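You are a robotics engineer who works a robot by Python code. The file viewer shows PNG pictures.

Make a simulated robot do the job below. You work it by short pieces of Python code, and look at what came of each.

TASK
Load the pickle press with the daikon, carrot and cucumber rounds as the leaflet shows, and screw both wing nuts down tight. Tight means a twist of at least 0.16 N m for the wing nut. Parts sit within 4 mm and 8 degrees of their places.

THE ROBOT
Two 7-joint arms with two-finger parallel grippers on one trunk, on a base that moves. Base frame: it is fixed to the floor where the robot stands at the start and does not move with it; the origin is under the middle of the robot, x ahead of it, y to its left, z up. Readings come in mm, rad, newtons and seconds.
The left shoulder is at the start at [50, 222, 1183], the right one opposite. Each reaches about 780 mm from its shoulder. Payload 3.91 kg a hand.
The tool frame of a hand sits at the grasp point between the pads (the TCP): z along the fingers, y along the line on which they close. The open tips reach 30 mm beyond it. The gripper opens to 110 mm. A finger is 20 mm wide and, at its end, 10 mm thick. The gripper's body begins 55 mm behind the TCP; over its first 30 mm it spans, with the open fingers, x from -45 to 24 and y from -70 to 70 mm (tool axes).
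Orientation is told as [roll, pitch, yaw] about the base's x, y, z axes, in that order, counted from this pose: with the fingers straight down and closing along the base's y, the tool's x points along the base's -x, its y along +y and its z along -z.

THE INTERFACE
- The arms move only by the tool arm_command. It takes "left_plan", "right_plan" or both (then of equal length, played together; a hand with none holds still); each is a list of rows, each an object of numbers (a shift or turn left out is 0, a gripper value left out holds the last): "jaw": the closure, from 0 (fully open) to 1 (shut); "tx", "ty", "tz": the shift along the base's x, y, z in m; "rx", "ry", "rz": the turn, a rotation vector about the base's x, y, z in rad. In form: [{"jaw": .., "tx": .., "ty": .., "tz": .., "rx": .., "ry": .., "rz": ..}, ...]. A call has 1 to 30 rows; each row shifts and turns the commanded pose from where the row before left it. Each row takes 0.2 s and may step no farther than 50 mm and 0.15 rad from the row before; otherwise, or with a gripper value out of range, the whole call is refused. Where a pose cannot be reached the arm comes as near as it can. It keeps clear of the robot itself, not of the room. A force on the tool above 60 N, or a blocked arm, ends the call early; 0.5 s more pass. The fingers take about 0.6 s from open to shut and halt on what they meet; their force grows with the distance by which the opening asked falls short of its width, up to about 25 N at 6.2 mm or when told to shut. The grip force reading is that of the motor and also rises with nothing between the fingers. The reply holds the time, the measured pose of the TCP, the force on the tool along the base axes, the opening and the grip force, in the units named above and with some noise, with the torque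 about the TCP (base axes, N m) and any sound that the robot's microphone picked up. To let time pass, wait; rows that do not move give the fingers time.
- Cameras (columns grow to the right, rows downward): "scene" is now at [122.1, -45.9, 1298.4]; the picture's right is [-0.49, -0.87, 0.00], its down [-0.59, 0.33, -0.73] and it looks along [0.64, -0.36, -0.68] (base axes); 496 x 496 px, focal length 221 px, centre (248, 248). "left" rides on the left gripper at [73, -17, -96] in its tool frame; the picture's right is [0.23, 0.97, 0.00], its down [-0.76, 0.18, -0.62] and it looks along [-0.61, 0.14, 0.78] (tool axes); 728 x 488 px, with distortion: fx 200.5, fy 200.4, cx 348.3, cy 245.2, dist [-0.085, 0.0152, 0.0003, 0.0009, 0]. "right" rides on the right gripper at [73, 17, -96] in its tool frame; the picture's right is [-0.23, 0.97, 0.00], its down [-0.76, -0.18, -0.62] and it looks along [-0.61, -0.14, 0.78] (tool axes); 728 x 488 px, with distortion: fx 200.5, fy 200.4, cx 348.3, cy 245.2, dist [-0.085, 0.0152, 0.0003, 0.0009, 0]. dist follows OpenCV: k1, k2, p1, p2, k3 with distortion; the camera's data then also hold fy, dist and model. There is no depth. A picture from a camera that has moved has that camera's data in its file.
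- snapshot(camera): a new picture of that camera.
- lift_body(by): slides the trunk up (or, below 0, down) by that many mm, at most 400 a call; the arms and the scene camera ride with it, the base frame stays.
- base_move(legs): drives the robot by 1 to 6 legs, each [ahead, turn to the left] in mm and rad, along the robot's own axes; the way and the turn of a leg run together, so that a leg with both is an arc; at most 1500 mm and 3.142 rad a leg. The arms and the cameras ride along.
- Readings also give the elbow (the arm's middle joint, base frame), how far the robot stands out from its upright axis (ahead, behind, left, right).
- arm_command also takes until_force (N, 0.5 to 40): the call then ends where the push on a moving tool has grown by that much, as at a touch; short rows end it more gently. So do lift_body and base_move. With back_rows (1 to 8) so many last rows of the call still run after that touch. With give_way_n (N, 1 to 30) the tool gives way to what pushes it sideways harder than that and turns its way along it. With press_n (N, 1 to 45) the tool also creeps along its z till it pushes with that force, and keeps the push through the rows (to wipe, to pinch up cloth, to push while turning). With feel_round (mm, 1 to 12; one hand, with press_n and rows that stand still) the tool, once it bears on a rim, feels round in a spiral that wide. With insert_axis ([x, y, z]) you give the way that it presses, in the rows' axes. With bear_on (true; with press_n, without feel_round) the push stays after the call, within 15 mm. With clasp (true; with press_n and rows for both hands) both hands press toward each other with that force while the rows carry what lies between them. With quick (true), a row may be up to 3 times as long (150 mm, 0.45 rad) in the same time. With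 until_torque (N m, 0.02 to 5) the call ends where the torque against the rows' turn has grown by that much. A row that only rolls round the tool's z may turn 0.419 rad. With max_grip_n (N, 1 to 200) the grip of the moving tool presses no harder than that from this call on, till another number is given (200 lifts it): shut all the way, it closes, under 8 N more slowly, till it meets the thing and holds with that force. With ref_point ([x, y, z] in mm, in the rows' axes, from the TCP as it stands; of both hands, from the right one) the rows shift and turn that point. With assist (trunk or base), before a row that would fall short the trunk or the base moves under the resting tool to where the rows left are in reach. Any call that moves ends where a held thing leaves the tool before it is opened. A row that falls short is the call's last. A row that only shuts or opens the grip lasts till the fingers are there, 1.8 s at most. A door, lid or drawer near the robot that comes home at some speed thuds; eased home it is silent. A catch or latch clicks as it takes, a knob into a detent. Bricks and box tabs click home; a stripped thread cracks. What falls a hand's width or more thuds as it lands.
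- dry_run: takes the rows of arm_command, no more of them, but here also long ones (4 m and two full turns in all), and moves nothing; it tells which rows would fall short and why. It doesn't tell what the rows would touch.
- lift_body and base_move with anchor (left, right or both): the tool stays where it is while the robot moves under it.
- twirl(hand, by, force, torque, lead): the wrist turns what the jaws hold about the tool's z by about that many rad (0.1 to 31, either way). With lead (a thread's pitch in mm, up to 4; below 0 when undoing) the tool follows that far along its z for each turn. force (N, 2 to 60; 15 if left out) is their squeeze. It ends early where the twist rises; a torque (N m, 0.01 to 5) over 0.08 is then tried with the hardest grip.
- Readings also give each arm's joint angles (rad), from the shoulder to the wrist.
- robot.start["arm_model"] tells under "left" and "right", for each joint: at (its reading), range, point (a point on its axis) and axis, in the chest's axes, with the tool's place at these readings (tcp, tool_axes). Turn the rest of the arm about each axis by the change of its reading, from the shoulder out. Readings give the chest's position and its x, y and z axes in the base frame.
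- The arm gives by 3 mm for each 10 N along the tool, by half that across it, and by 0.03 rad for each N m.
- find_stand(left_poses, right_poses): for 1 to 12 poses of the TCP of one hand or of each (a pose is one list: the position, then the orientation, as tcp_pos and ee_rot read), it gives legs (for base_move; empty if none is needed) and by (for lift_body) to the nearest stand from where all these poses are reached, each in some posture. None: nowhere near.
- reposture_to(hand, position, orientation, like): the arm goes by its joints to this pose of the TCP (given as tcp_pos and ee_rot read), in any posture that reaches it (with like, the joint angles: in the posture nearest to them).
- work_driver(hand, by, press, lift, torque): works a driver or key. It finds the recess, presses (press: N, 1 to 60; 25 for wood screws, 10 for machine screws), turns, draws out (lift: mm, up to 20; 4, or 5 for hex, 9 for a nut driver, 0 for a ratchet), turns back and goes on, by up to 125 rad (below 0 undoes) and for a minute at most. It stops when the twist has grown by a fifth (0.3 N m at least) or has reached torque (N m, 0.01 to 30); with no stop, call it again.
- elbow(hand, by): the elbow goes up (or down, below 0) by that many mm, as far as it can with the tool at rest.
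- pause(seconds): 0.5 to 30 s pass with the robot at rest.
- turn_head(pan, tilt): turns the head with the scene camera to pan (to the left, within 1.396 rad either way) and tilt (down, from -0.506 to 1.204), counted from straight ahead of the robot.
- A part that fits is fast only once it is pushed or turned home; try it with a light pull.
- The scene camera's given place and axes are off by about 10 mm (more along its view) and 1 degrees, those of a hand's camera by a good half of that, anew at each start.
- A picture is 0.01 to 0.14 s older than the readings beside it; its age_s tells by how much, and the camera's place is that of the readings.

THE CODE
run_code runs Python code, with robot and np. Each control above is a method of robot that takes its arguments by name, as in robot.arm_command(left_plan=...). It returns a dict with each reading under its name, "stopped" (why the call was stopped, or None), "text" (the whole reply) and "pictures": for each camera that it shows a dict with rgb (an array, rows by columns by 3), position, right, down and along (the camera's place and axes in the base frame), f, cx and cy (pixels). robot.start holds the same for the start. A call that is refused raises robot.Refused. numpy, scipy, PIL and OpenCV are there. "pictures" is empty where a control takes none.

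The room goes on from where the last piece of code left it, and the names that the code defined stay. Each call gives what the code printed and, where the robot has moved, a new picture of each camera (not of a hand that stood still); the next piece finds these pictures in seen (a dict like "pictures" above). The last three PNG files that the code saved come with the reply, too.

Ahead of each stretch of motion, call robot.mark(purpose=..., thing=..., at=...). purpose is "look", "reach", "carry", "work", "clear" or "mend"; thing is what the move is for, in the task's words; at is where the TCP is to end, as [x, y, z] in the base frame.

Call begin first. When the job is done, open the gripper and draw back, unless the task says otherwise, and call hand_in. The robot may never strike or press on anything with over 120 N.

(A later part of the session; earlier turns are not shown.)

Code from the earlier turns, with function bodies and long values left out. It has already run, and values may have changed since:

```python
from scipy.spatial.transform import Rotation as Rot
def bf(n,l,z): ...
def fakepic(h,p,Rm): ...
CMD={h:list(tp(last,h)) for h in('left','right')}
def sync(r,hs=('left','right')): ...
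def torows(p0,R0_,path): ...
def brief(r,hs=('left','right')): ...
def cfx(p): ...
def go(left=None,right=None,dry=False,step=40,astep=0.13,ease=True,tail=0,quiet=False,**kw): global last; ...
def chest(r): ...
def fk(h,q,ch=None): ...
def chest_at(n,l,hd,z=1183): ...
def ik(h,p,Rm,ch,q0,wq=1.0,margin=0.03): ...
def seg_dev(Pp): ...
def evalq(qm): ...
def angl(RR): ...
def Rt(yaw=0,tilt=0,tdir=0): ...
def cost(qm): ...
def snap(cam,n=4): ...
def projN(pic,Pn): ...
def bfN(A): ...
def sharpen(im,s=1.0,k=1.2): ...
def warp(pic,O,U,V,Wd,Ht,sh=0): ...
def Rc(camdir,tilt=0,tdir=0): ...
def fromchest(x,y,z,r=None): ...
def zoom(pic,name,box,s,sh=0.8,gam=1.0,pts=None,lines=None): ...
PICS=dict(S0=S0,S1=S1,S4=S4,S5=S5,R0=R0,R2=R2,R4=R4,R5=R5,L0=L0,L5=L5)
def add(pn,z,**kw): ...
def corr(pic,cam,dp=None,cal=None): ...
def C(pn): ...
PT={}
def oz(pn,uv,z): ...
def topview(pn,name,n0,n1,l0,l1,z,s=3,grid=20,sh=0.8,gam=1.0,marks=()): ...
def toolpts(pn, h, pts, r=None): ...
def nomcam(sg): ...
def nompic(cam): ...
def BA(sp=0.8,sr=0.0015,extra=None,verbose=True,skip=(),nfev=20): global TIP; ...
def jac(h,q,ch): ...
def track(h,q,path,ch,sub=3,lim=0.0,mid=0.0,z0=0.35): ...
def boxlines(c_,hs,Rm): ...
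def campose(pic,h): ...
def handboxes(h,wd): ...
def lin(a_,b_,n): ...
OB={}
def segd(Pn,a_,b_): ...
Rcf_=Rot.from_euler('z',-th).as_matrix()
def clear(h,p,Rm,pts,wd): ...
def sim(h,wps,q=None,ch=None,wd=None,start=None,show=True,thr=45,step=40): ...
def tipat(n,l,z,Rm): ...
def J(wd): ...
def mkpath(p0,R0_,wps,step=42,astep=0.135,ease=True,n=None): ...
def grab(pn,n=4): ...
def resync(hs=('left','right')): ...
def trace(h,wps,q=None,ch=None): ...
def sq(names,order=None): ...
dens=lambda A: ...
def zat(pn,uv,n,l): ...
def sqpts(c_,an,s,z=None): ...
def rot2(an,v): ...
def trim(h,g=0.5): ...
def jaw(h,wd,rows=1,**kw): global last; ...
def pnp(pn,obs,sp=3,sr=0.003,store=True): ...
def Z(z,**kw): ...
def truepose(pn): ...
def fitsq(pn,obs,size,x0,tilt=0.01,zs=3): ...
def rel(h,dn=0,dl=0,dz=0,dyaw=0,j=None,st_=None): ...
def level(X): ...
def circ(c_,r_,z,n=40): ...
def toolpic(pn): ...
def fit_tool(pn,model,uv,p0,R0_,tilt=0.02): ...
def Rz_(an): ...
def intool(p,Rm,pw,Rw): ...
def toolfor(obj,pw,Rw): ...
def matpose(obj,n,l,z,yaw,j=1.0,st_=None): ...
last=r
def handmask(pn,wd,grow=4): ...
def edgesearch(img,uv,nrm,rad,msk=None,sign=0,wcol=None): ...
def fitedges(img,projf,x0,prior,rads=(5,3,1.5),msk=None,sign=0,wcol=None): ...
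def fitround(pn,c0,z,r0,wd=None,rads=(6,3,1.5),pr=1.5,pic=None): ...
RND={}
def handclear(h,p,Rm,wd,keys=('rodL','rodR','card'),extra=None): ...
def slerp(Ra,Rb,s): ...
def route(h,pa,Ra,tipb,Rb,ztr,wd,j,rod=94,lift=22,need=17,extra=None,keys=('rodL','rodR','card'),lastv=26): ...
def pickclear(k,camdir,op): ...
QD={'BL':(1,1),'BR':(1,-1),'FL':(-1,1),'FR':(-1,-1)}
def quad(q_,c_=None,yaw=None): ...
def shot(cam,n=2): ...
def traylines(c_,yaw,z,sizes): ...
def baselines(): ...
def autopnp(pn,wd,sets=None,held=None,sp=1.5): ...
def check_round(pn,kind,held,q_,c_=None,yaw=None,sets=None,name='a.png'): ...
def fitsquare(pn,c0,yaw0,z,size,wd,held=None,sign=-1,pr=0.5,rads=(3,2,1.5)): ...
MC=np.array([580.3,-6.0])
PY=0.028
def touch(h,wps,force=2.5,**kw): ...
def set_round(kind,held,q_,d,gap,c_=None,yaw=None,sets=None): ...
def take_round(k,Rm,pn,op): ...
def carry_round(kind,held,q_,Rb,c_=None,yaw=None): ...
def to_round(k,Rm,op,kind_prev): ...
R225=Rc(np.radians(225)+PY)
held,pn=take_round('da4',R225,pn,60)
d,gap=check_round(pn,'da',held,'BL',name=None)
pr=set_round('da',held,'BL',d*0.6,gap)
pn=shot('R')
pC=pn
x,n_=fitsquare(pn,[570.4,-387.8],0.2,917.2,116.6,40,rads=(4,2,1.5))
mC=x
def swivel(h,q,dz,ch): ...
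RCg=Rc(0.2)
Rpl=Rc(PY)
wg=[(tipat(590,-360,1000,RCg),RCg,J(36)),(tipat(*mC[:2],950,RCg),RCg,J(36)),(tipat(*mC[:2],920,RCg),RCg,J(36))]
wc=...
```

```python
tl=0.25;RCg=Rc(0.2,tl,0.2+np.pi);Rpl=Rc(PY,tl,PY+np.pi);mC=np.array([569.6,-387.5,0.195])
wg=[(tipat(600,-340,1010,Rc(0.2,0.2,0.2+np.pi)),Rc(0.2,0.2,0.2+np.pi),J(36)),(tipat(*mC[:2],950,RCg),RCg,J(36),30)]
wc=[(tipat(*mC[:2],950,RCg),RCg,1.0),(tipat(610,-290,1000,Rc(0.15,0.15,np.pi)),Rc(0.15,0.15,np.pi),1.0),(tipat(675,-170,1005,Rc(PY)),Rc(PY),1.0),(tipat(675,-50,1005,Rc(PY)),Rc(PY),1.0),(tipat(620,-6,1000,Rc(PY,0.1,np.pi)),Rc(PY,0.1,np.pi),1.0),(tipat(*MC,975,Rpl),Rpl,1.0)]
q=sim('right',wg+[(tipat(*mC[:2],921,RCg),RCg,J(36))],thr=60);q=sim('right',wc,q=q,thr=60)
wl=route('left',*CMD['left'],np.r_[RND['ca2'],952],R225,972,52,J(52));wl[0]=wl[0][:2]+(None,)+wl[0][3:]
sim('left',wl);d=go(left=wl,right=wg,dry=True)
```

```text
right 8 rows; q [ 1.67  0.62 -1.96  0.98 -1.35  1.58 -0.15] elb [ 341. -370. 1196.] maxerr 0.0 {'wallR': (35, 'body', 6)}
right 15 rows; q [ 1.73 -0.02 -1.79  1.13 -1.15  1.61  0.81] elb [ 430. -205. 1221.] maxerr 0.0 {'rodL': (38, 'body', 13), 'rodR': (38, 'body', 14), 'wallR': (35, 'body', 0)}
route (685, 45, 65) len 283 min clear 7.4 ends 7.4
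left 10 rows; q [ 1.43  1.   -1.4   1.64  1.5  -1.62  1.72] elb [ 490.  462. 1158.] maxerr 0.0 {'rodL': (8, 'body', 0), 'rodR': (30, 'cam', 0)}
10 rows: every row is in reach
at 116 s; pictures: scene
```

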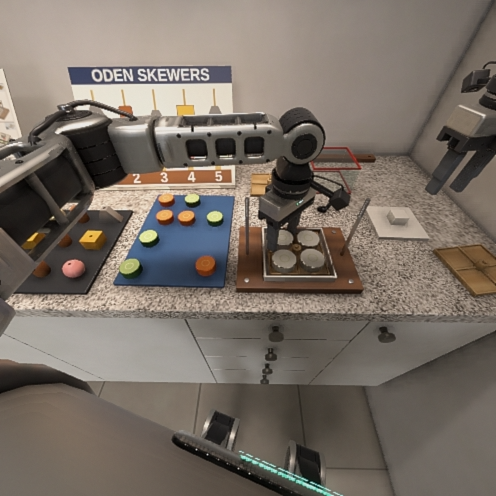

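```python
robot.mark(purpose="reach",thing="mat",at=tipat(*mC[:2],921,RCg).tolist())
go(left=wl,right=wg);trim('left',0.3);trim('right',0.3)
pL=shot('L');pR=shot('R',3)
zq=zoom(PICS[pR],'a.png',(220,100,520,330),5)
print(fitsquare(pR,mC[:2],0.2,917.2,116.6,36,rads=(4,2,1.5)),fitsquare(pR,mC[:2],0.2,917.2,110.8,36,sign=1,rads=(4,2,1.5)),cfx(campose(PICS[pR],'right')[0]),cfx(CMD['right'][0]))
```

```text
left cf [686.6 249.4 976.6] rpy [0.002, -0.004, 0.815] F [0.9, -0.2, -0.8] T [0.01, 0.02, 0.03] w 52.3 gf 0.1 q [1.478, 0.995, -1.482, 1.634, 1.517, -1.588, 1.717] elb [ 492.  461. 1166.]
right cf [ 576.8 -385.8  978.6] rpy [0.006, -0.249, 3.345] F [-0.1, 0.0, -0.7] T [0.01, 0.01, 0.01] w 36.1 gf 0.1 q [1.691, 0.642, -1.895, 1.002, -1.391, 1.658, -0.143] elb [ 333. -372. 1202.]
t 118.8 chestz 1179.8 stopped None ["left joints allow a turn about the tool's z of: [4.712, -1.222]", "right joints allow a turn about the tool's z of: [3.142, -2.793]", 'stops so far: 1']
trim left [ 2.7  1.5 -3.8] [ 0.26 -0.14  0.11]
trim right [ 0.1 -0.  -0.3] [-0.27 -0.18  0.27]
(array([ 567.08, -387.81,    0.18,  117.97]), 39) (array([ 567.15, -387.87,    0.18,  112.17]), 54) [ 577.26 -386.35  978.97] [ 576.92 -386.04  978.98]
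at 119 s; pictures: scene, right, left, a.png
```

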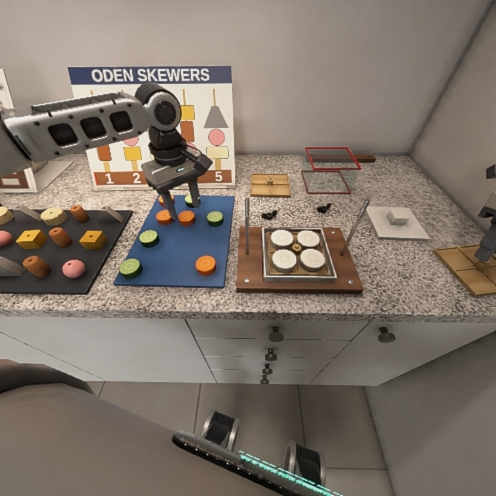

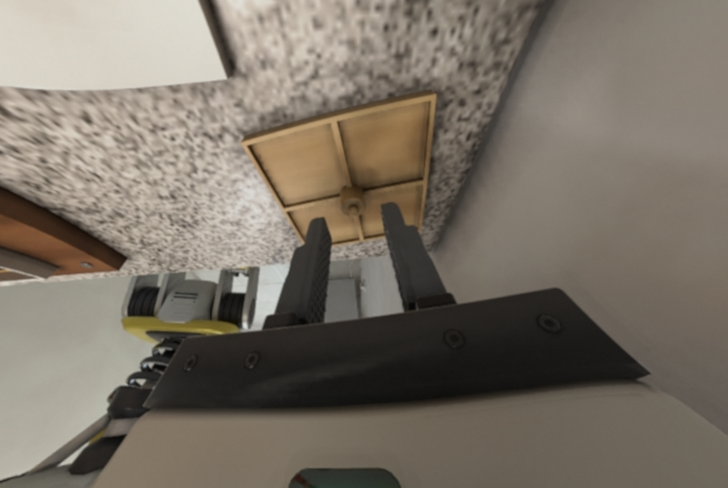

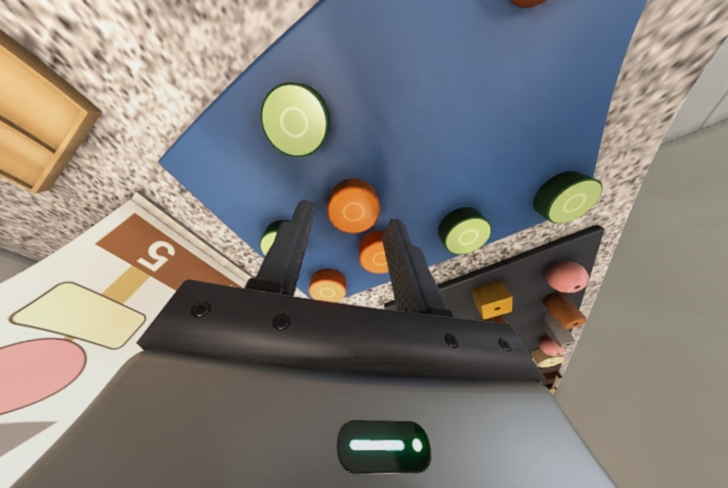

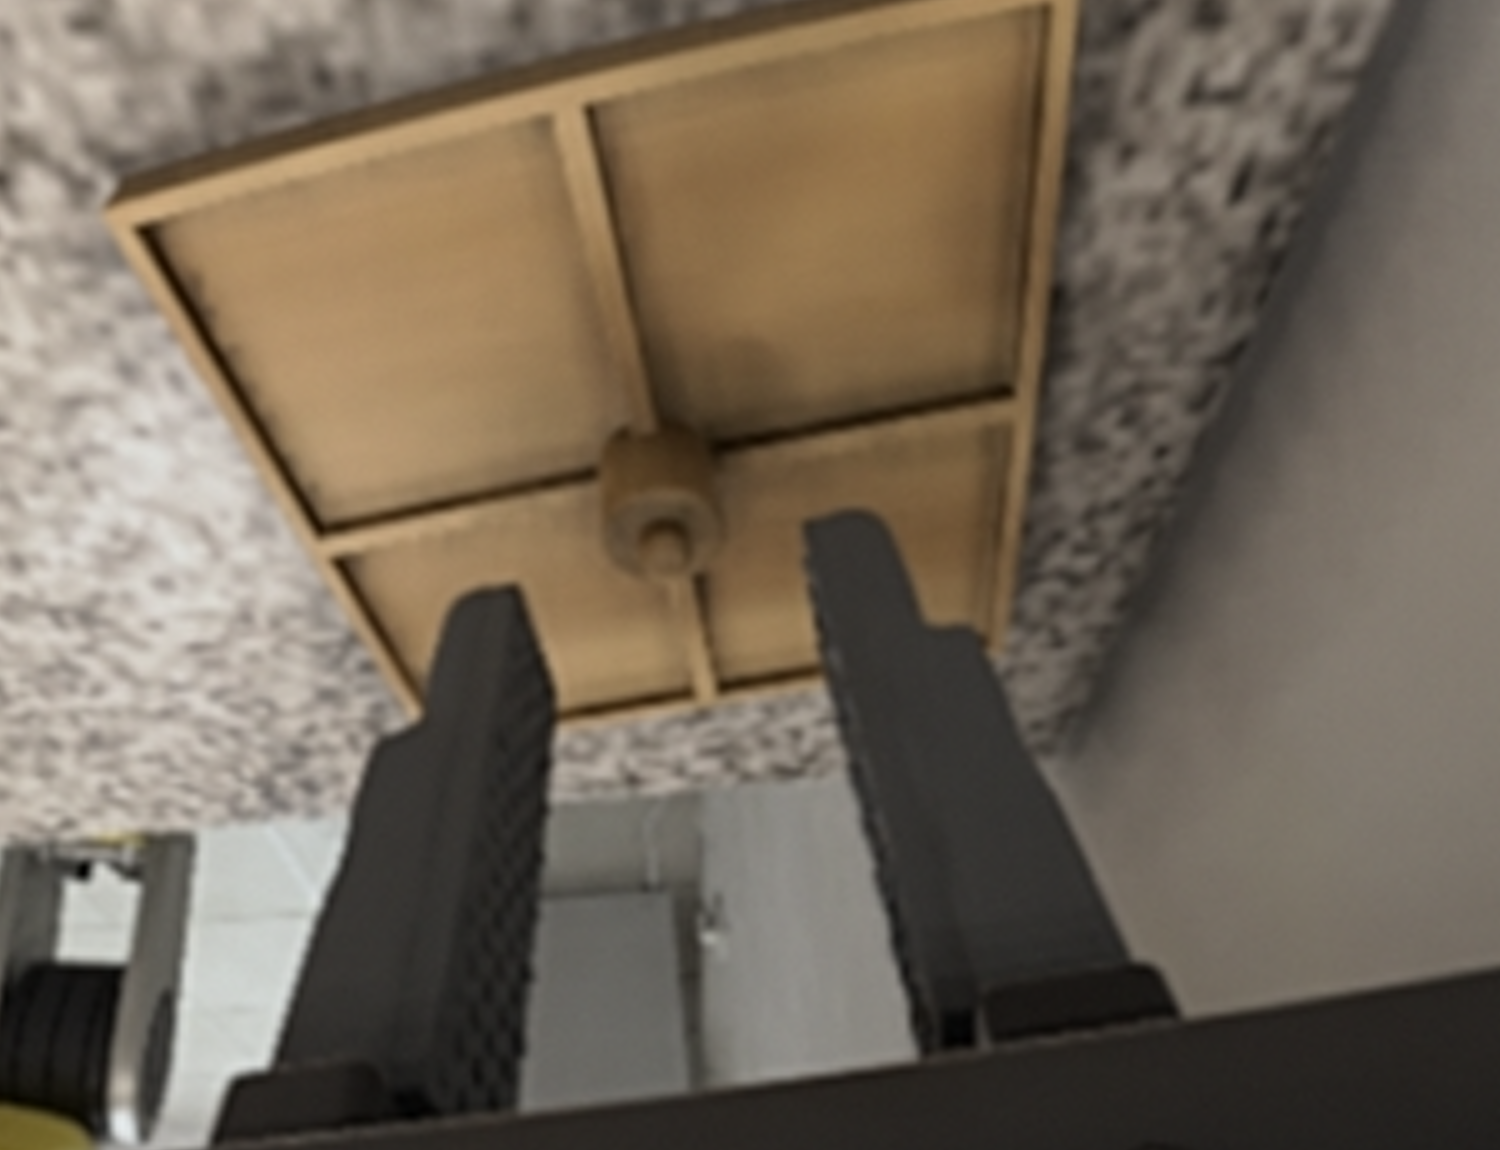

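```python
def matlines():
    a_=traylines(np.zeros(2),0,0,[(116.6,-1),(110.8,1)]);Pn=[];Tn=[];On=[]
    for kx in range(4):
        u=rot2(kx*np.pi/2,(1,0));v=rot2(kx*np.pi/2,(0,1))
        for s_ in(-1,1):
            for t in np.linspace(16,51,7): Pn.append(np.r_[u*t+v*s_*1.5,0]);Tn.append(np.r_[u,0]);On.append(np.r_[v*s_,0])
    return [np.concatenate(x) for x in zip(a_,(np.array(Pn),np.array(Tn),np.array(On),np.full(len(Pn),-1)))]
ML=matlines()
def fit_edges_tool(pn,lines,p0,R0_,wd,rads=(6,4,2.5,1.5),tilt=0.01,yaw=0.1,dz=3,name=None,box=(180,60,560,330)):
    pic=toolpic(pn);Pn,Tn,On,sg=lines;msk=handmask(pn,wd)
    T=lambda x:(p0+R0_@x[:3],R0_@Rot.from_rotvec(x[3:]).as_matrix())
    def pf(x):
        p,Rm=T(x);A=Pn@Rm.T+p;return projN(pic,A),projN(pic,A+0.3*Tn@Rm.T),projN(pic,A+0.3*On@Rm.T)
    x,n_,N=fitedges(pic['rgb'],pf,np.zeros(6),[6,6,dz,tilt,tilt,yaw],rads,msk,sg)
    print('edge fit d',x[:3].round(2),np.degrees(x[3:]).round(2),n_,'/',N,'in tool',T(x)[0].round(2))
    if name: zoom(PICS[pn],name,box,3.5,gam=0.8,pts=list(pf(x)[0]))
    return T(x)
p,Rm=campose(PICS[pR],'right');o=fit_edges_tool(pR,ML,*intool(p,Rm,bf(568.5,-387.6,918),Rz_(0.19)),36)
cw=cfx(CMD['right'][0]+CMD['right'][1]@o[0]);yawC=Rot.from_matrix(Rcf_@Rm@o[1]).as_euler('xyz');print(cw,yawC)
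RCg=Rc(yawC[2],tl,yawC[2]+np.pi);tipC=np.r_[cw[:2]-1.3*np.array([np.cos(.2),np.sin(.2)]),cw[2]+4.3]
go(right=[(tipat(*tipC[:2],tipC[2]+16,RCg),RCg,J(32),14),(tipat(*tipC,RCg),RCg,J(32),9)])
pa=shot('R');p,Rm=campose(PICS[pa],'right');o=fit_edges_tool(pa,ML,*intool(*CMD['right'],bf(*cw),Rz_(yawC[2])),32)
jaw('right',0,max_grip_n=200)
robot.mark(purpose="carry",thing="mat",at=tipat(*MC,960,Rpl).tolist())
go(right=[rel('right',0,0,15,0,1.0,14),rel('right',3,10,45,0,1.0,30)])
pb=shot('R',3);MCt=fit_edges_tool(pb,ML,*o,17,rads=(10,6,4,2.5,1.5),name='a.png')
```

```text
edge fit d [-0.22 -0.25  0.63] [ 0.36 -0.07 -0.8 ] 126 / 200 in tool [ 5.95 -0.58 60.72]
[ 567.79 -387.4   918.67] [ 0.01 -0.    0.18]
right cf [ 571.7 -388.1  952.5] rpy [0.006, -0.248, 3.323] F [0.6, 0.0, -0.2] T [-0.04, 0.01, -0.01] w 31.5 gf 0.0 q [1.646, 0.656, -1.901, 1.016, -1.401, 1.609, -0.119] elb [ 335. -376. 1189.]
t 120.0 chestz 1179.8 stopped None ["right joints allow a turn about the tool's z of: [3.142, -2.793]", 'stops so far: 1']
edge fit d [ 2.24  1.39 -1.59] [ 0.75  0.05 -0.36] 111 / 200 in tool [ 4.89 -1.43 34.83]
right cf [ 571.6 -388.5  952.5] rpy [-0.002, -0.248, 3.324] F [-0.5, -0.3, 0.4] T [-0.03, 0.04, 0.0] w 16.6 gf 25.3 q [1.644, 0.658, -1.897, 1.009, -1.395, 1.611, -0.126] elb [ 335. -376. 1189.]
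t 120.5 chestz 1179.8 stopped None ["right joints allow a turn about the tool's z of: [3.142, -2.793]", 'stops so far: 1']
right cf [ 575.3 -377.5  995.8] rpy [-0.002, -0.248, 3.324] F [0.3, -0.2, -0.4] T [0.0, -0.05, 0.01] w 16.6 gf 24.7 q [1.721, 0.656, -1.874, 1.044, -1.379, 1.696, -0.093] elb [ 335. -377. 1210.]
t 121.6 chestz 1179.7 stopped None ["right joints allow a turn about the tool's z of: [3.142, -2.793]", 'stops so far: 1']
edge fit d [ 0.12 -1.4   0.54] [-0.49  0.22 -0.  ] 114 / 200 in tool [ 4.86 -0.01 34.3 ]
at 122 s; pictures: scene, right, a.png
```

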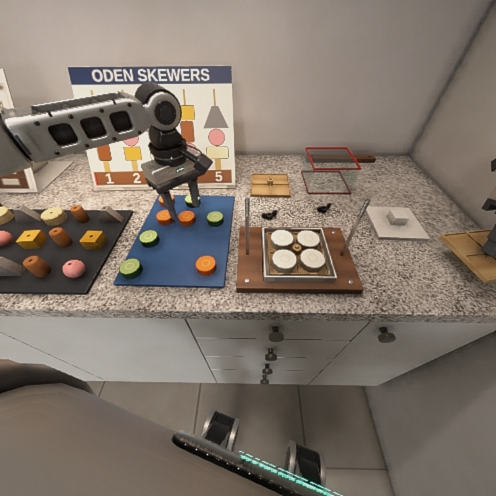

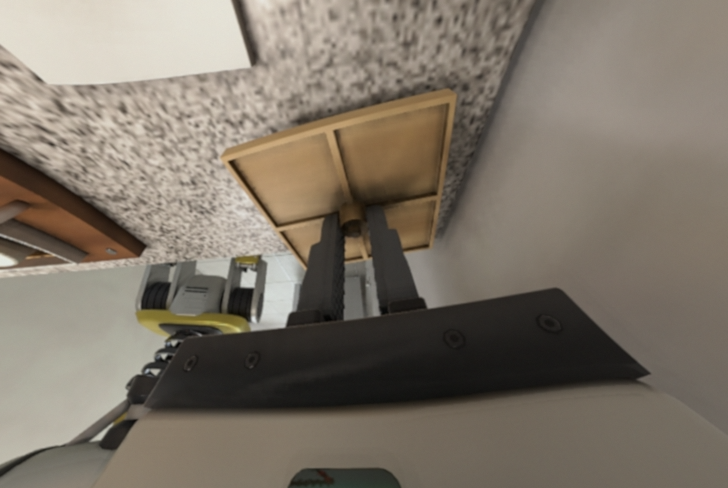

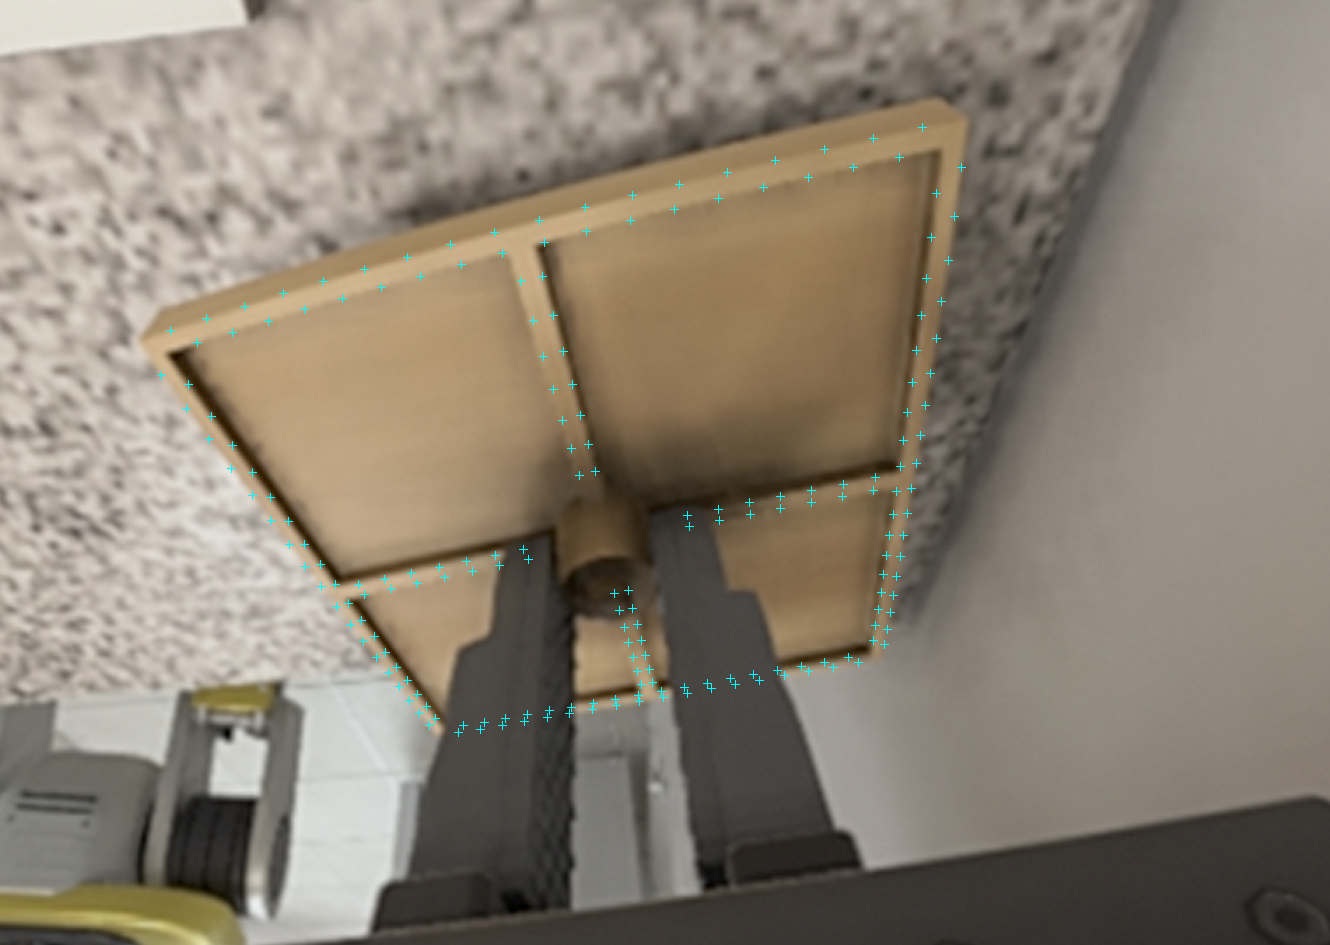

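```python
def matbox(obj): return [('mat',obj[0]+obj[1]@[0,0,-3.7],np.array([58.3,58.3,3.7]),obj[1])]
def pathclear(h,wps,wd,extra,keys=('rodL','rodR','sleeve','card','lidblock')): return round(min(handclear(h,p,Rm,wd,keys,extra) for p,Rm,_ in mkpath(*CMD[h],[w[:3] for w in wps],10,0.1,False)),1)
HUB=np.array([580.4,-6.5])
def mp(obj,n,l,z,yaw,lean=0,st_=38):
    p,Rm=toolfor(obj,bf(n,l,z),Rot.from_rotvec(bf(0,-lean,0)).as_matrix()@Rz_(yaw));return (p,Rm,1.0,st_)
wc=[mp(MCt,610,-290,992,0.12),mp(MCt,668,-185,995,PY),mp(MCt,668,-45,995,PY),mp(MCt,620,-6,988,PY,0,30),mp(MCt,*HUB,978,PY,0,22),mp(MCt,*HUB,966,PY,0,12)]
q=sim('right',wc,thr=60);trace('right',wc);print(pathclear('right',wc,17,matbox(MCt)));d=go(right=wc,dry=True)
```

```text
right 16 rows; q [ 1.78 -0.02 -1.89  1.16 -1.07  1.55  0.79] elb [ 428. -204. 1236.] maxerr 92.8 {'rodL': (39, 'body', 15), 'rodR': (38, 'body', 14), 'wallR': (45, 'elbow', 0)}
   [ 582. -359. 1005.] [ 1.74  0.62 -1.88  1.05 -1.36  1.71 -0.04] [ 340. -368. 1216.] 0.0
   [ 595. -327. 1018.] [ 1.76  0.54 -1.87  1.03 -1.32  1.73  0.03] [ 355. -352. 1224.] 0.0
   [ 611. -295. 1026.] [ 1.77  0.45 -1.88  0.98 -1.28  1.74  0.09] [ 372. -332. 1228.] 0.0
   [ 629. -263. 1028.] [ 1.76  0.34 -1.89  0.88 -1.24  1.74  0.13] [ 391. -304. 1228.] 0.0
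   [ 649. -232. 1029.] [ 1.74  0.21 -1.9   0.72 -1.21  1.75  0.15] [ 410. -269. 1224.] 0.0
   [ 667. -199. 1029.] [ 1.72  0.06 -1.91  0.52 -1.18  1.78  0.13] [ 426. -227. 1217.] 0.0
   [ 676. -164. 1029.] [ 1.69 -0.08 -1.93  0.36 -1.16  1.81  0.12] [ 434. -186. 1209.] 0.0
   [ 681. -127. 1029.] [ 1.62 -0.34 -1.96  0.03 -1.17  1.89 -0.02] [ 435. -111. 1187.] 23.7
   [ 682.  -90. 1029.] [ 1.69 -0.25 -1.93  0.25 -1.1   1.83  0.19] [ 436. -135. 1206.] 8.6
   [ 675.  -54. 1029.] [ 1.81 -0.09 -1.86  0.41 -1.03  1.66  0.49] [ 429. -183. 1245.] 92.8
   [ 659.  -28. 1028.] [ 1.72 -0.28 -1.92  0.45 -1.07  1.77  0.4 ] [ 435. -128. 1214.] 0.0
   [ 636.  -11. 1025.] [ 1.76 -0.18 -1.89  0.73 -1.05  1.69  0.57] [ 434. -156. 1228.] 0.0
   [ 612.   -4. 1021.] [ 1.78 -0.11 -1.88  0.94 -1.05  1.63  0.68] [ 431. -178. 1236.] 0.0
   [ 591.   -5. 1017.] [ 1.8  -0.04 -1.87  1.11 -1.05  1.59  0.77] [ 428. -198. 1242.] 0.0
   [ 584.   -6. 1006.] [ 1.79 -0.02 -1.88  1.16 -1.06  1.55  0.79] [ 427. -204. 1238.] 0.0
   [ 584.   -6. 1000.] [ 1.78 -0.02 -1.89  1.16 -1.07  1.55  0.79] [ 428. -204. 1236.] 0.0
19.4
16 rows: right hand would fall short: row 9 (row 9: the arm is stretched; short by 22.0 mm and 0.0 rad; another posture of the arm reaches the last pose; with assist the robot looks for a place from which the rows are in reach)
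at 122 s; pictures: scene
```

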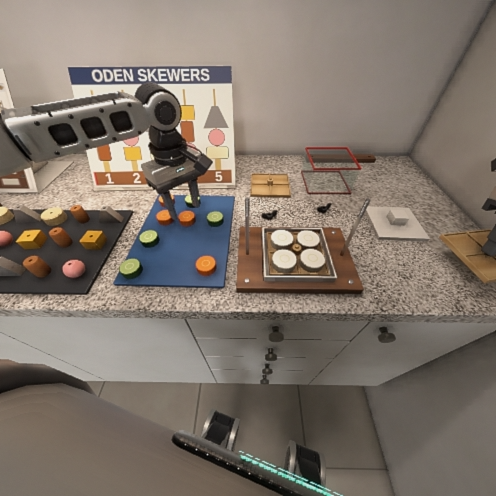

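```python
import inspect
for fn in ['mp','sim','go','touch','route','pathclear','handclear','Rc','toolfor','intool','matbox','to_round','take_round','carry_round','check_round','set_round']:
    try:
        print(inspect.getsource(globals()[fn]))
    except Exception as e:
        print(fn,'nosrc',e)
print(MCt)
print(OB)
brief(last) if True else None
```

```text
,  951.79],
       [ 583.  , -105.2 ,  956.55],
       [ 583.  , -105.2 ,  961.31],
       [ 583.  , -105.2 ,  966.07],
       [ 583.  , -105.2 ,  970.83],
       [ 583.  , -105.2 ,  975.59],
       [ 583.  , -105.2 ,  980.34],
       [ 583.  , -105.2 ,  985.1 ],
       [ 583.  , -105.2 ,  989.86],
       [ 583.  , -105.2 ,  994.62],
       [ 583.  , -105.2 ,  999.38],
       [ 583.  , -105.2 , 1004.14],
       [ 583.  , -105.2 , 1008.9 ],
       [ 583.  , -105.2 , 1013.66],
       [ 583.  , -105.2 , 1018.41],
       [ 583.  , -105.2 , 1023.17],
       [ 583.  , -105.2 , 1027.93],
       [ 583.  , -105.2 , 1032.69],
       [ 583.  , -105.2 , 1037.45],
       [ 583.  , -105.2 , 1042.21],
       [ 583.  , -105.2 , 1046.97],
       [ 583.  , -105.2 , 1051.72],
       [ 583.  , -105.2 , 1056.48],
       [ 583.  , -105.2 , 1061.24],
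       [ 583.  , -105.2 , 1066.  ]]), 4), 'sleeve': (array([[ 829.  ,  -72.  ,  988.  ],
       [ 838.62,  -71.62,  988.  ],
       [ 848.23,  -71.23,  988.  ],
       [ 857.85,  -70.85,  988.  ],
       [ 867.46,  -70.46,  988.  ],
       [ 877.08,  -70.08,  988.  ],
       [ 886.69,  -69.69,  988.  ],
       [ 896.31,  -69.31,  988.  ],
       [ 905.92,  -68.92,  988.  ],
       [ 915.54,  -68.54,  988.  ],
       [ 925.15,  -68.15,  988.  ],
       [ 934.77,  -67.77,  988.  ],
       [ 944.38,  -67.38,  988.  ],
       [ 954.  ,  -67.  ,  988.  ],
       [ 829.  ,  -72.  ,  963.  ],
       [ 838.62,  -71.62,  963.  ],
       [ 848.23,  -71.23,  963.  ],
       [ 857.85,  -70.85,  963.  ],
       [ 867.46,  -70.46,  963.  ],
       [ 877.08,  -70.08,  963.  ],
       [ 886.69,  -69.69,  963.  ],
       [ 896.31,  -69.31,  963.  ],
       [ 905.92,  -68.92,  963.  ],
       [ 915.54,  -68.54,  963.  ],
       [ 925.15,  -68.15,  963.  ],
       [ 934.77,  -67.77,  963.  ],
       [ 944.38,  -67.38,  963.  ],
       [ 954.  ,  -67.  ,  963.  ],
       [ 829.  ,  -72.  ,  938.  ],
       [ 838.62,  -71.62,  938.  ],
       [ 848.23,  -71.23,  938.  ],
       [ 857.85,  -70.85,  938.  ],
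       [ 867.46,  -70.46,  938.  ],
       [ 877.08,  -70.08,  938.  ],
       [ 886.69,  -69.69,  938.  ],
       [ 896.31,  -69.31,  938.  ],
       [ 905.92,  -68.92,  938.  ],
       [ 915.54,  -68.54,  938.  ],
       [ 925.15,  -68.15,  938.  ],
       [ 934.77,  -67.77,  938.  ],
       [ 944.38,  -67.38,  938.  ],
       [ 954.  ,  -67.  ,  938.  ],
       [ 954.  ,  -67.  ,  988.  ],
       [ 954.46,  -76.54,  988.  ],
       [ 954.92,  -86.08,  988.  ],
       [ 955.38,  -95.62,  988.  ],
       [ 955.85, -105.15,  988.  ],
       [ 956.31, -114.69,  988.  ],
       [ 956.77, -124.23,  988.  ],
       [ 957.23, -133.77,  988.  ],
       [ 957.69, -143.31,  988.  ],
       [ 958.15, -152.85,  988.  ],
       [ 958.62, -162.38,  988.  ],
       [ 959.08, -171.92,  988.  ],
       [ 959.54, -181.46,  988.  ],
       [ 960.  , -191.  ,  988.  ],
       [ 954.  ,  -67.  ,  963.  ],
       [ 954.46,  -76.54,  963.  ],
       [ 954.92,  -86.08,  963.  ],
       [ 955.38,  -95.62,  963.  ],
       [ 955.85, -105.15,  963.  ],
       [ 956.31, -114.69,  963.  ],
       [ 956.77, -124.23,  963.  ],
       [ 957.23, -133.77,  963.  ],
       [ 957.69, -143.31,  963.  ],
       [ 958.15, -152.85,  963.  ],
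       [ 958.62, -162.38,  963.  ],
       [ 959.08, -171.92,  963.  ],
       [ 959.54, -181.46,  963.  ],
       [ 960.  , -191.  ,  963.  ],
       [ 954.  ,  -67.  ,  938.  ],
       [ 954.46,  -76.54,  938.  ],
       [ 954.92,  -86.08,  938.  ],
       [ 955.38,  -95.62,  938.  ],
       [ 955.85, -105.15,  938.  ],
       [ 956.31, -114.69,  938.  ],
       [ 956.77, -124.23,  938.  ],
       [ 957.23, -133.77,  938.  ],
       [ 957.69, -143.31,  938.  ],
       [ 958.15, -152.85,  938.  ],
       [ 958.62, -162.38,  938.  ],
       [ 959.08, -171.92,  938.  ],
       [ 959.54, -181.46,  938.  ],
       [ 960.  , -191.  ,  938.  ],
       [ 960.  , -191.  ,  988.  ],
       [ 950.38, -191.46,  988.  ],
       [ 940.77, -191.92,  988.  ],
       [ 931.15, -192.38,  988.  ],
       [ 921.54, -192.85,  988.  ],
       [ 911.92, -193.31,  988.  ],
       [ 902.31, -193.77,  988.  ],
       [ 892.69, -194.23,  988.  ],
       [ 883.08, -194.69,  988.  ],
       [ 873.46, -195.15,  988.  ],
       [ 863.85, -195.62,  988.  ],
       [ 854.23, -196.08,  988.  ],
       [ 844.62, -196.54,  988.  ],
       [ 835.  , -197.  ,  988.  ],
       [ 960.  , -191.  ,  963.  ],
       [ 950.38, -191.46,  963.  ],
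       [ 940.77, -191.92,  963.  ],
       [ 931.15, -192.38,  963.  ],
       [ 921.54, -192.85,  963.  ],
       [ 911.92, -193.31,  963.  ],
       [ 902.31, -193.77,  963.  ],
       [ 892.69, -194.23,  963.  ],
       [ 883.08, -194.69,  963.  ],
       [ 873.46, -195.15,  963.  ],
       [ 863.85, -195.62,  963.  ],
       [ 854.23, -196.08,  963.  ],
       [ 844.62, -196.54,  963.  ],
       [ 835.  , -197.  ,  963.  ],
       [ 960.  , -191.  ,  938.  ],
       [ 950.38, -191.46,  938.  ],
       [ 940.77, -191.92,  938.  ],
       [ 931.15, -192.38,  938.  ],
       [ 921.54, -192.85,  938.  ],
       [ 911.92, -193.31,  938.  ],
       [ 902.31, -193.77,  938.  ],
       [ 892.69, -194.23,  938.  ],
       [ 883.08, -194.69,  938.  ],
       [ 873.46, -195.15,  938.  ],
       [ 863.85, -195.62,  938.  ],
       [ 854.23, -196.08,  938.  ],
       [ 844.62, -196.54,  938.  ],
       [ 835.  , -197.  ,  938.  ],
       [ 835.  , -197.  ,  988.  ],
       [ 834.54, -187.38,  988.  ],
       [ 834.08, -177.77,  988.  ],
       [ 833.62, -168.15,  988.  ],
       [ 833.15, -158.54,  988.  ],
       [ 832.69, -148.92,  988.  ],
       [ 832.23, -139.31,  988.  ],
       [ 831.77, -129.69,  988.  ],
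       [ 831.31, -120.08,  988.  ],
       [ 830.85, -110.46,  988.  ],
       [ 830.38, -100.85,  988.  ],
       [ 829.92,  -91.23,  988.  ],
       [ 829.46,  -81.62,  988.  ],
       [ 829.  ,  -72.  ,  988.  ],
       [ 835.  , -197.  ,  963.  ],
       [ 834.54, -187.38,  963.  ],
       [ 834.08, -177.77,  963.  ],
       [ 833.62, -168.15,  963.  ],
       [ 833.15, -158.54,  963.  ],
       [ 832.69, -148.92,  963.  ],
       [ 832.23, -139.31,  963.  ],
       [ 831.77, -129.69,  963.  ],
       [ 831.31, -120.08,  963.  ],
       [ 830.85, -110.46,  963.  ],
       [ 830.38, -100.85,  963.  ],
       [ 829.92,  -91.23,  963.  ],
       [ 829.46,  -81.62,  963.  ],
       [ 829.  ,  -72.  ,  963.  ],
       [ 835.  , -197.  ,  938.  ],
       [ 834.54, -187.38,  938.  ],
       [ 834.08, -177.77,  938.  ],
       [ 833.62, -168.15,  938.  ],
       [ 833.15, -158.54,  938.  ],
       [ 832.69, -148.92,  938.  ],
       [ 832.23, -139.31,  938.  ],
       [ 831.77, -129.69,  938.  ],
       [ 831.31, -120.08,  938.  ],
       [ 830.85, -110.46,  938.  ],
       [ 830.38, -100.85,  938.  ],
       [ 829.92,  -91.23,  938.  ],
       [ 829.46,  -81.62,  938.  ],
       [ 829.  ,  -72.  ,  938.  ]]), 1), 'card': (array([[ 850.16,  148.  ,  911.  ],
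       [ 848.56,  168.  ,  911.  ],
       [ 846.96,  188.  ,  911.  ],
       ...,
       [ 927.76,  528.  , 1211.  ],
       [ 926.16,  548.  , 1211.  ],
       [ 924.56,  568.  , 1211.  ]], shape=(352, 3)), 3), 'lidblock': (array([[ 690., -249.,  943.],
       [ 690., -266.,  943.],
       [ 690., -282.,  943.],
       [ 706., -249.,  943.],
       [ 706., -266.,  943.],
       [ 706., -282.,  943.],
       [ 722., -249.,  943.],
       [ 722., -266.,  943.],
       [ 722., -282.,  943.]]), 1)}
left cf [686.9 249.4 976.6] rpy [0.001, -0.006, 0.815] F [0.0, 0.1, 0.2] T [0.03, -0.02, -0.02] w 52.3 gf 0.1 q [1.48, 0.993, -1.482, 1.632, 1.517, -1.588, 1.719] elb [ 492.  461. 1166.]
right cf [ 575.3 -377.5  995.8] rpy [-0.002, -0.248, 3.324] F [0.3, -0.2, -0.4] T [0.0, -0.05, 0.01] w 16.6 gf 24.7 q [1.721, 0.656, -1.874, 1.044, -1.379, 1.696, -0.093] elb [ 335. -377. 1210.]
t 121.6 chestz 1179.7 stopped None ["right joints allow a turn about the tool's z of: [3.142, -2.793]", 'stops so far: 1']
at 122 s; pictures: none, as the robot has not moved
```

```python
import inspect
HUB=[580.4,-6.5]
cur=CMD['right'];pw=cur[0]+cur[1]@MCt[0];print('mat now',cfx(pw), Rot.from_matrix(Rcf_@cur[1]@MCt[1]).as_rotvec())
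wf=[mp(MCt,530,-270,995,0.12),mp(MCt,497,-165,1005,PY+0.03),mp(MCt,495,-75,1005,PY),mp(MCt,515,-25,1000,PY),mp(MCt,560,-8,988,PY),mp(MCt,*HUB,966,PY,0,22)]
print(pathclear('right',wf,16.6,matbox(MCt)));sim('right',wf,thr=70);r=go(right=wf,dry=True)
```

```text
mat now [ 573.1  -377.01  962.6 ] [0.   0.01 0.17]
17.8
right 14 rows; q [ 1.74 -0.01 -1.81  1.16 -1.14  1.59  0.81] elb [ 429. -208. 1224.] maxerr 0.0 {'rodL': (38, 'body', 12), 'rodR': (32, 'body', 10), 'wallR': (29, 'elbow', 1)}
14 rows: every row is in reach
at 122 s; pictures: scene
```

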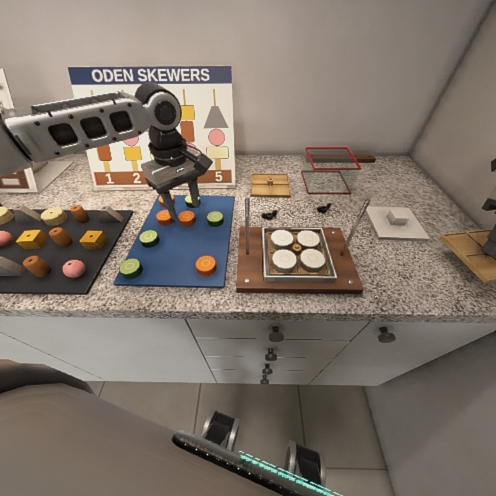

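```python
robot.mark(purpose='carry',thing='second mat',at=[float(x) for x in wf[-1][0]])
r=go(right=wf,tail=2)
pn=shot('R');print(pn)
```

```text
right cf [583.9  -3.5 999.7] rpy [0.008, -0.246, 3.174] F [0.0, 0.6, 0.3] T [-0.05, -0.01, 0.0] w 16.6 gf 24.9 q [1.728, -0.005, -1.803, 1.166, -1.155, 1.593, 0.822] elb [ 430. -206. 1224.]
t 124.8 chestz 1179.6 stopped None ["right joints allow a turn about the tool's z of: [2.443, -3.84]", 'stops so far: 1']
R56
at 125 s; pictures: scene, right
```

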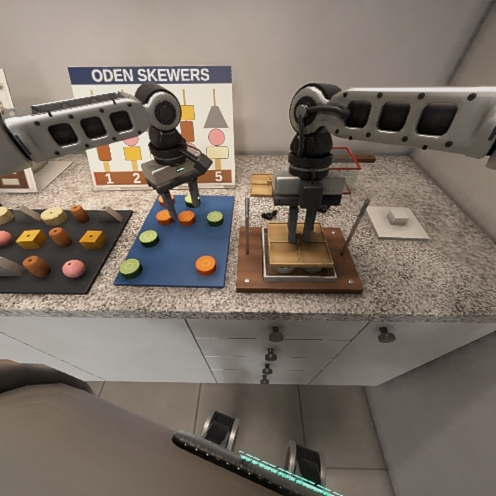

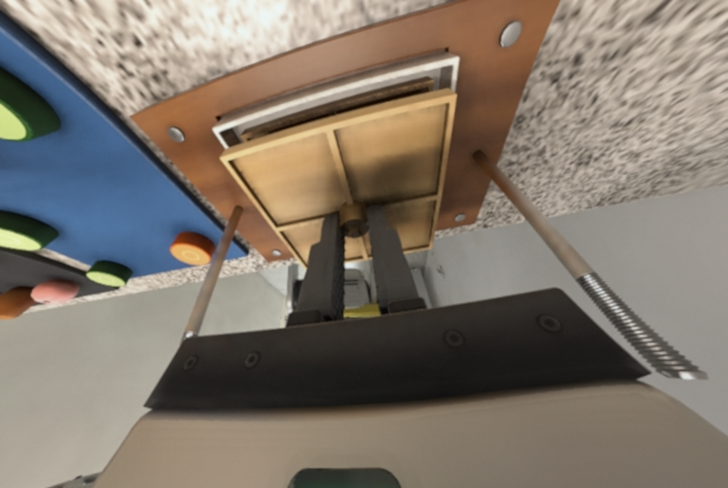

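```python
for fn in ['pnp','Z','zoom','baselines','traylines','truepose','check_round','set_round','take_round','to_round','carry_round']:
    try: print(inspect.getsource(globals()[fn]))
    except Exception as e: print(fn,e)
print({k:np.round(v,1).tolist() for k,v in PT.items()})
z=zoom(PICS[pn],'a',(120,10,560,290),3)
```

```text
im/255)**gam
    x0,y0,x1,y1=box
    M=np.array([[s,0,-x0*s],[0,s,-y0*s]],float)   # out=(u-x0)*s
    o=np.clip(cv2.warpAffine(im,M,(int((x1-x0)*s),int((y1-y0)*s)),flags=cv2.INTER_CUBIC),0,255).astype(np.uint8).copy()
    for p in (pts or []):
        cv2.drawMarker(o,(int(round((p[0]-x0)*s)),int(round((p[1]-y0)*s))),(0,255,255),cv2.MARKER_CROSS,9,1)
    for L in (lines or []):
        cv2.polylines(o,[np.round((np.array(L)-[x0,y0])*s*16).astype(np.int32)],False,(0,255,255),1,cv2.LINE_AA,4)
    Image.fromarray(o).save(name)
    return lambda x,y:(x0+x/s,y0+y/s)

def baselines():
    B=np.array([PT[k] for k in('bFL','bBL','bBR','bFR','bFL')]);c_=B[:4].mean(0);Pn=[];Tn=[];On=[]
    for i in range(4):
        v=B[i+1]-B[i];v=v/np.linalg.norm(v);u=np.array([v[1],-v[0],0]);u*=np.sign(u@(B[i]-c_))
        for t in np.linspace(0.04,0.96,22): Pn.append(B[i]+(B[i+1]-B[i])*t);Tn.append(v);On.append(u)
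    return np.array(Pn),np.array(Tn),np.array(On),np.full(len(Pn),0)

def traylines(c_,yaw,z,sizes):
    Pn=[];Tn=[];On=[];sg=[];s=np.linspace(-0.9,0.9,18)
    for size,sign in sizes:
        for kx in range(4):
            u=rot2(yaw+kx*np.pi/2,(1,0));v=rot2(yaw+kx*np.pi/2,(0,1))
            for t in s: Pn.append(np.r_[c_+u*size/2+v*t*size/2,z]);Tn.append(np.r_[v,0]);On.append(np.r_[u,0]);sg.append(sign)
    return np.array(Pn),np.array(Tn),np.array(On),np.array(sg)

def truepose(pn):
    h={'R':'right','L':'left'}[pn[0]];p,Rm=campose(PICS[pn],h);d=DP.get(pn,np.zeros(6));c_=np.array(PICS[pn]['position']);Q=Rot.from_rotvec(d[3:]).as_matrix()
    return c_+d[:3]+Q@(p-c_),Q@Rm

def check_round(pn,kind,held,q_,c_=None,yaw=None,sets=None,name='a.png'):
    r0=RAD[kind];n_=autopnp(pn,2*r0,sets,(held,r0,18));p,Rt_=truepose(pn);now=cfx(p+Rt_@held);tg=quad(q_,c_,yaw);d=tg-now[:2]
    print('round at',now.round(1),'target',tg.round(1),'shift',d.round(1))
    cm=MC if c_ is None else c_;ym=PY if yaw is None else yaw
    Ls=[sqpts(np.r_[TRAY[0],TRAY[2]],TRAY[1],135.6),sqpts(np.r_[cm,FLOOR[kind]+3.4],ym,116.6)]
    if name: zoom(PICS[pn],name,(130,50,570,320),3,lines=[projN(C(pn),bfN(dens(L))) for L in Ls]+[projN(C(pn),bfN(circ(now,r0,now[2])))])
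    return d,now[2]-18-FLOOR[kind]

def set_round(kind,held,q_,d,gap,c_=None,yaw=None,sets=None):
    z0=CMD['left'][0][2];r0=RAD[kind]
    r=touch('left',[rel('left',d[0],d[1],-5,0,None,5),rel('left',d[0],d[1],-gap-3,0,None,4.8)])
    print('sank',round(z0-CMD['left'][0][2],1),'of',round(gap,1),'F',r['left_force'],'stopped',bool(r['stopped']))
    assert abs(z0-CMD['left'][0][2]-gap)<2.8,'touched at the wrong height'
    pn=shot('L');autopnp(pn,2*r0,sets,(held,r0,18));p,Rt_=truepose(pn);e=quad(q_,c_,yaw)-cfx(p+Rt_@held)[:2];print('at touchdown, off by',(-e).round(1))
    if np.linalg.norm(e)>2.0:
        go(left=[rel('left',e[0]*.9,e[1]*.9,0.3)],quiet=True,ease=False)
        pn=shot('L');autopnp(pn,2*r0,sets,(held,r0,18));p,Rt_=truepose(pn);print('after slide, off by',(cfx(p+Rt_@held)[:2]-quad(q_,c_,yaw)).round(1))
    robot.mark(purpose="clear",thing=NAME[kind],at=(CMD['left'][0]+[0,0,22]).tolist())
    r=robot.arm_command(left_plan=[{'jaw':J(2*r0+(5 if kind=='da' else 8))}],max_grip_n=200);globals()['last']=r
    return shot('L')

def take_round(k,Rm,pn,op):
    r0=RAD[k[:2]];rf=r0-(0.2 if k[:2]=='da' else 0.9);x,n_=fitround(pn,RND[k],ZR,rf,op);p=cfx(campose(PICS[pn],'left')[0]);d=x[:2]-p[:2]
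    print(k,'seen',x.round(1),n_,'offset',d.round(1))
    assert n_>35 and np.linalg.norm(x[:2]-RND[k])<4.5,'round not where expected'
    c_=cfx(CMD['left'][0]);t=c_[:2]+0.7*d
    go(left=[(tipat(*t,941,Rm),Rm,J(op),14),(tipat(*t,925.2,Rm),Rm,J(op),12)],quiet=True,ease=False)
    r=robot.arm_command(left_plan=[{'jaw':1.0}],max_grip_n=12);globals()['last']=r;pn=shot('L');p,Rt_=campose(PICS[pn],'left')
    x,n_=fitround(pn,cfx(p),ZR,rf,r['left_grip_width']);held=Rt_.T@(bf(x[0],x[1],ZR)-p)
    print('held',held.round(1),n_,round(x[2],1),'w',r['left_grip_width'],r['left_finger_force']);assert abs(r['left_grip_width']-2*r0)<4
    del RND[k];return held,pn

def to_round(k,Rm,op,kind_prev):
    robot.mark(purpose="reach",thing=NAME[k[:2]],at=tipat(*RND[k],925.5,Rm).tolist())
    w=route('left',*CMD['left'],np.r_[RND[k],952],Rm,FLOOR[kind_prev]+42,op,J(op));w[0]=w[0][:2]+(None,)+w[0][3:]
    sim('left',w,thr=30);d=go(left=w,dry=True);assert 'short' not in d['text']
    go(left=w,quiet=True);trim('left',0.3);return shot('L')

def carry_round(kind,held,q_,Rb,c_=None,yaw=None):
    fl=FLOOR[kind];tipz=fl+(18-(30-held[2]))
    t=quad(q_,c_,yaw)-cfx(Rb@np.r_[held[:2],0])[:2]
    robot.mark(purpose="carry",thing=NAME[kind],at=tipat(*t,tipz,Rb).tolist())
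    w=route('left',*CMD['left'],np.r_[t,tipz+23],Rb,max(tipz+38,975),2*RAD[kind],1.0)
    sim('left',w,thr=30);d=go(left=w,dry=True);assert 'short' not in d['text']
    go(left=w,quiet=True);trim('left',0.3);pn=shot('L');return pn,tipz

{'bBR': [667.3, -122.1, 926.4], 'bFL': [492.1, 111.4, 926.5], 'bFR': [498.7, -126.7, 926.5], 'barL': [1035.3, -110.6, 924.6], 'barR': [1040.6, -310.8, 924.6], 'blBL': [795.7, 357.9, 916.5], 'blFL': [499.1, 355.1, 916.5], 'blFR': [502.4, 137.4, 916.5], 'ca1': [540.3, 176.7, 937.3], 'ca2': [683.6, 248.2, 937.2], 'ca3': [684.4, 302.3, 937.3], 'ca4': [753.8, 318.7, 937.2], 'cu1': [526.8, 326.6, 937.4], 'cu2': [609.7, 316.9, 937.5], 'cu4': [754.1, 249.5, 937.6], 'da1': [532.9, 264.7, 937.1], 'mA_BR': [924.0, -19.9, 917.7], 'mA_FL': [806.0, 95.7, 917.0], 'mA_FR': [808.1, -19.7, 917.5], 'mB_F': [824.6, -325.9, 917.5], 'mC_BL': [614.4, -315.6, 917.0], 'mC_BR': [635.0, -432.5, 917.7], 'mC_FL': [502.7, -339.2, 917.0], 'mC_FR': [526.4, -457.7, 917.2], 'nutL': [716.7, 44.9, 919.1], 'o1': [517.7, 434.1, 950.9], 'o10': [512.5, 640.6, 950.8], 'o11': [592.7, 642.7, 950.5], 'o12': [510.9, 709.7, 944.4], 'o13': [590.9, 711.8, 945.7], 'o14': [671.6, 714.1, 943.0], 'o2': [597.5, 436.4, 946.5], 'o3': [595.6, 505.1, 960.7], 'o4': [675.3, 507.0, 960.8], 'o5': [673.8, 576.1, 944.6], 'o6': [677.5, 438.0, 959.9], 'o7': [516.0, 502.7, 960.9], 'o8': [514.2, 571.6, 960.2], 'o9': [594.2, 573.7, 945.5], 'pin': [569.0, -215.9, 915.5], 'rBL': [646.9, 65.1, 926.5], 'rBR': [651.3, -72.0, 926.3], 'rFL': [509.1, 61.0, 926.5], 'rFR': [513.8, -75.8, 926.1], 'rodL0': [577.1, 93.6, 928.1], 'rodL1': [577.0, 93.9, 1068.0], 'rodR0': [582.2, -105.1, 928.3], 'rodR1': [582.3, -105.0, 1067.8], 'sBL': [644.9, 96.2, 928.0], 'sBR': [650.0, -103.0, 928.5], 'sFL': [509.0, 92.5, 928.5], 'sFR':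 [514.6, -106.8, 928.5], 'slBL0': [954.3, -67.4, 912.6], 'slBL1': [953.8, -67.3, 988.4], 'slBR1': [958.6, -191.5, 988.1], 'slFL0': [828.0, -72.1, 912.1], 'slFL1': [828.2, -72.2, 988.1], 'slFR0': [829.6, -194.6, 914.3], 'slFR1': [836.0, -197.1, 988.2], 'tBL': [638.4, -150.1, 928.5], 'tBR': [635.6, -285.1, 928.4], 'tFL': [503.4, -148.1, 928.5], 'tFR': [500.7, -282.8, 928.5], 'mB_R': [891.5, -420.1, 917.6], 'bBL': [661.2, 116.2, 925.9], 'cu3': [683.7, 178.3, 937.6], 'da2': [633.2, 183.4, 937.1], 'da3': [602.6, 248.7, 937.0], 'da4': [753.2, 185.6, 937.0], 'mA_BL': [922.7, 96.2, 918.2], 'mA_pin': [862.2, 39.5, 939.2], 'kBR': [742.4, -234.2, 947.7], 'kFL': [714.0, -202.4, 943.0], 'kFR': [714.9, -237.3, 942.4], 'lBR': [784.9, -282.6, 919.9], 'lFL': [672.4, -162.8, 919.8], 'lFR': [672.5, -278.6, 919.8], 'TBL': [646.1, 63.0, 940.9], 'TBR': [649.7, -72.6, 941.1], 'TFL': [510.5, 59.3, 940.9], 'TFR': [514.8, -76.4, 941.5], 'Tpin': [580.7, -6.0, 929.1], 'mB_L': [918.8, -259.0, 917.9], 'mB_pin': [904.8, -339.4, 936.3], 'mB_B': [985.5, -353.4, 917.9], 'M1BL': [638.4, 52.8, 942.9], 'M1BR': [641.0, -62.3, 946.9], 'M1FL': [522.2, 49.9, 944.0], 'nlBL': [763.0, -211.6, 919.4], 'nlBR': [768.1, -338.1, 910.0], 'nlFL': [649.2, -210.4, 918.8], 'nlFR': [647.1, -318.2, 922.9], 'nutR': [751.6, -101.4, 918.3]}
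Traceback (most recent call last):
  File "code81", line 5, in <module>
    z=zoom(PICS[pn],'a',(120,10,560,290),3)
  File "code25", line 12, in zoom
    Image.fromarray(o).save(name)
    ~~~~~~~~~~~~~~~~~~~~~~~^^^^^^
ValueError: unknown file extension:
at 125 s; pictures: none, as the robot has not moved
```

```python
z=zoom(PICS[pn],'a.png',(120,10,560,290),3)
```

```text
at 125 s; pictures: a.png
```

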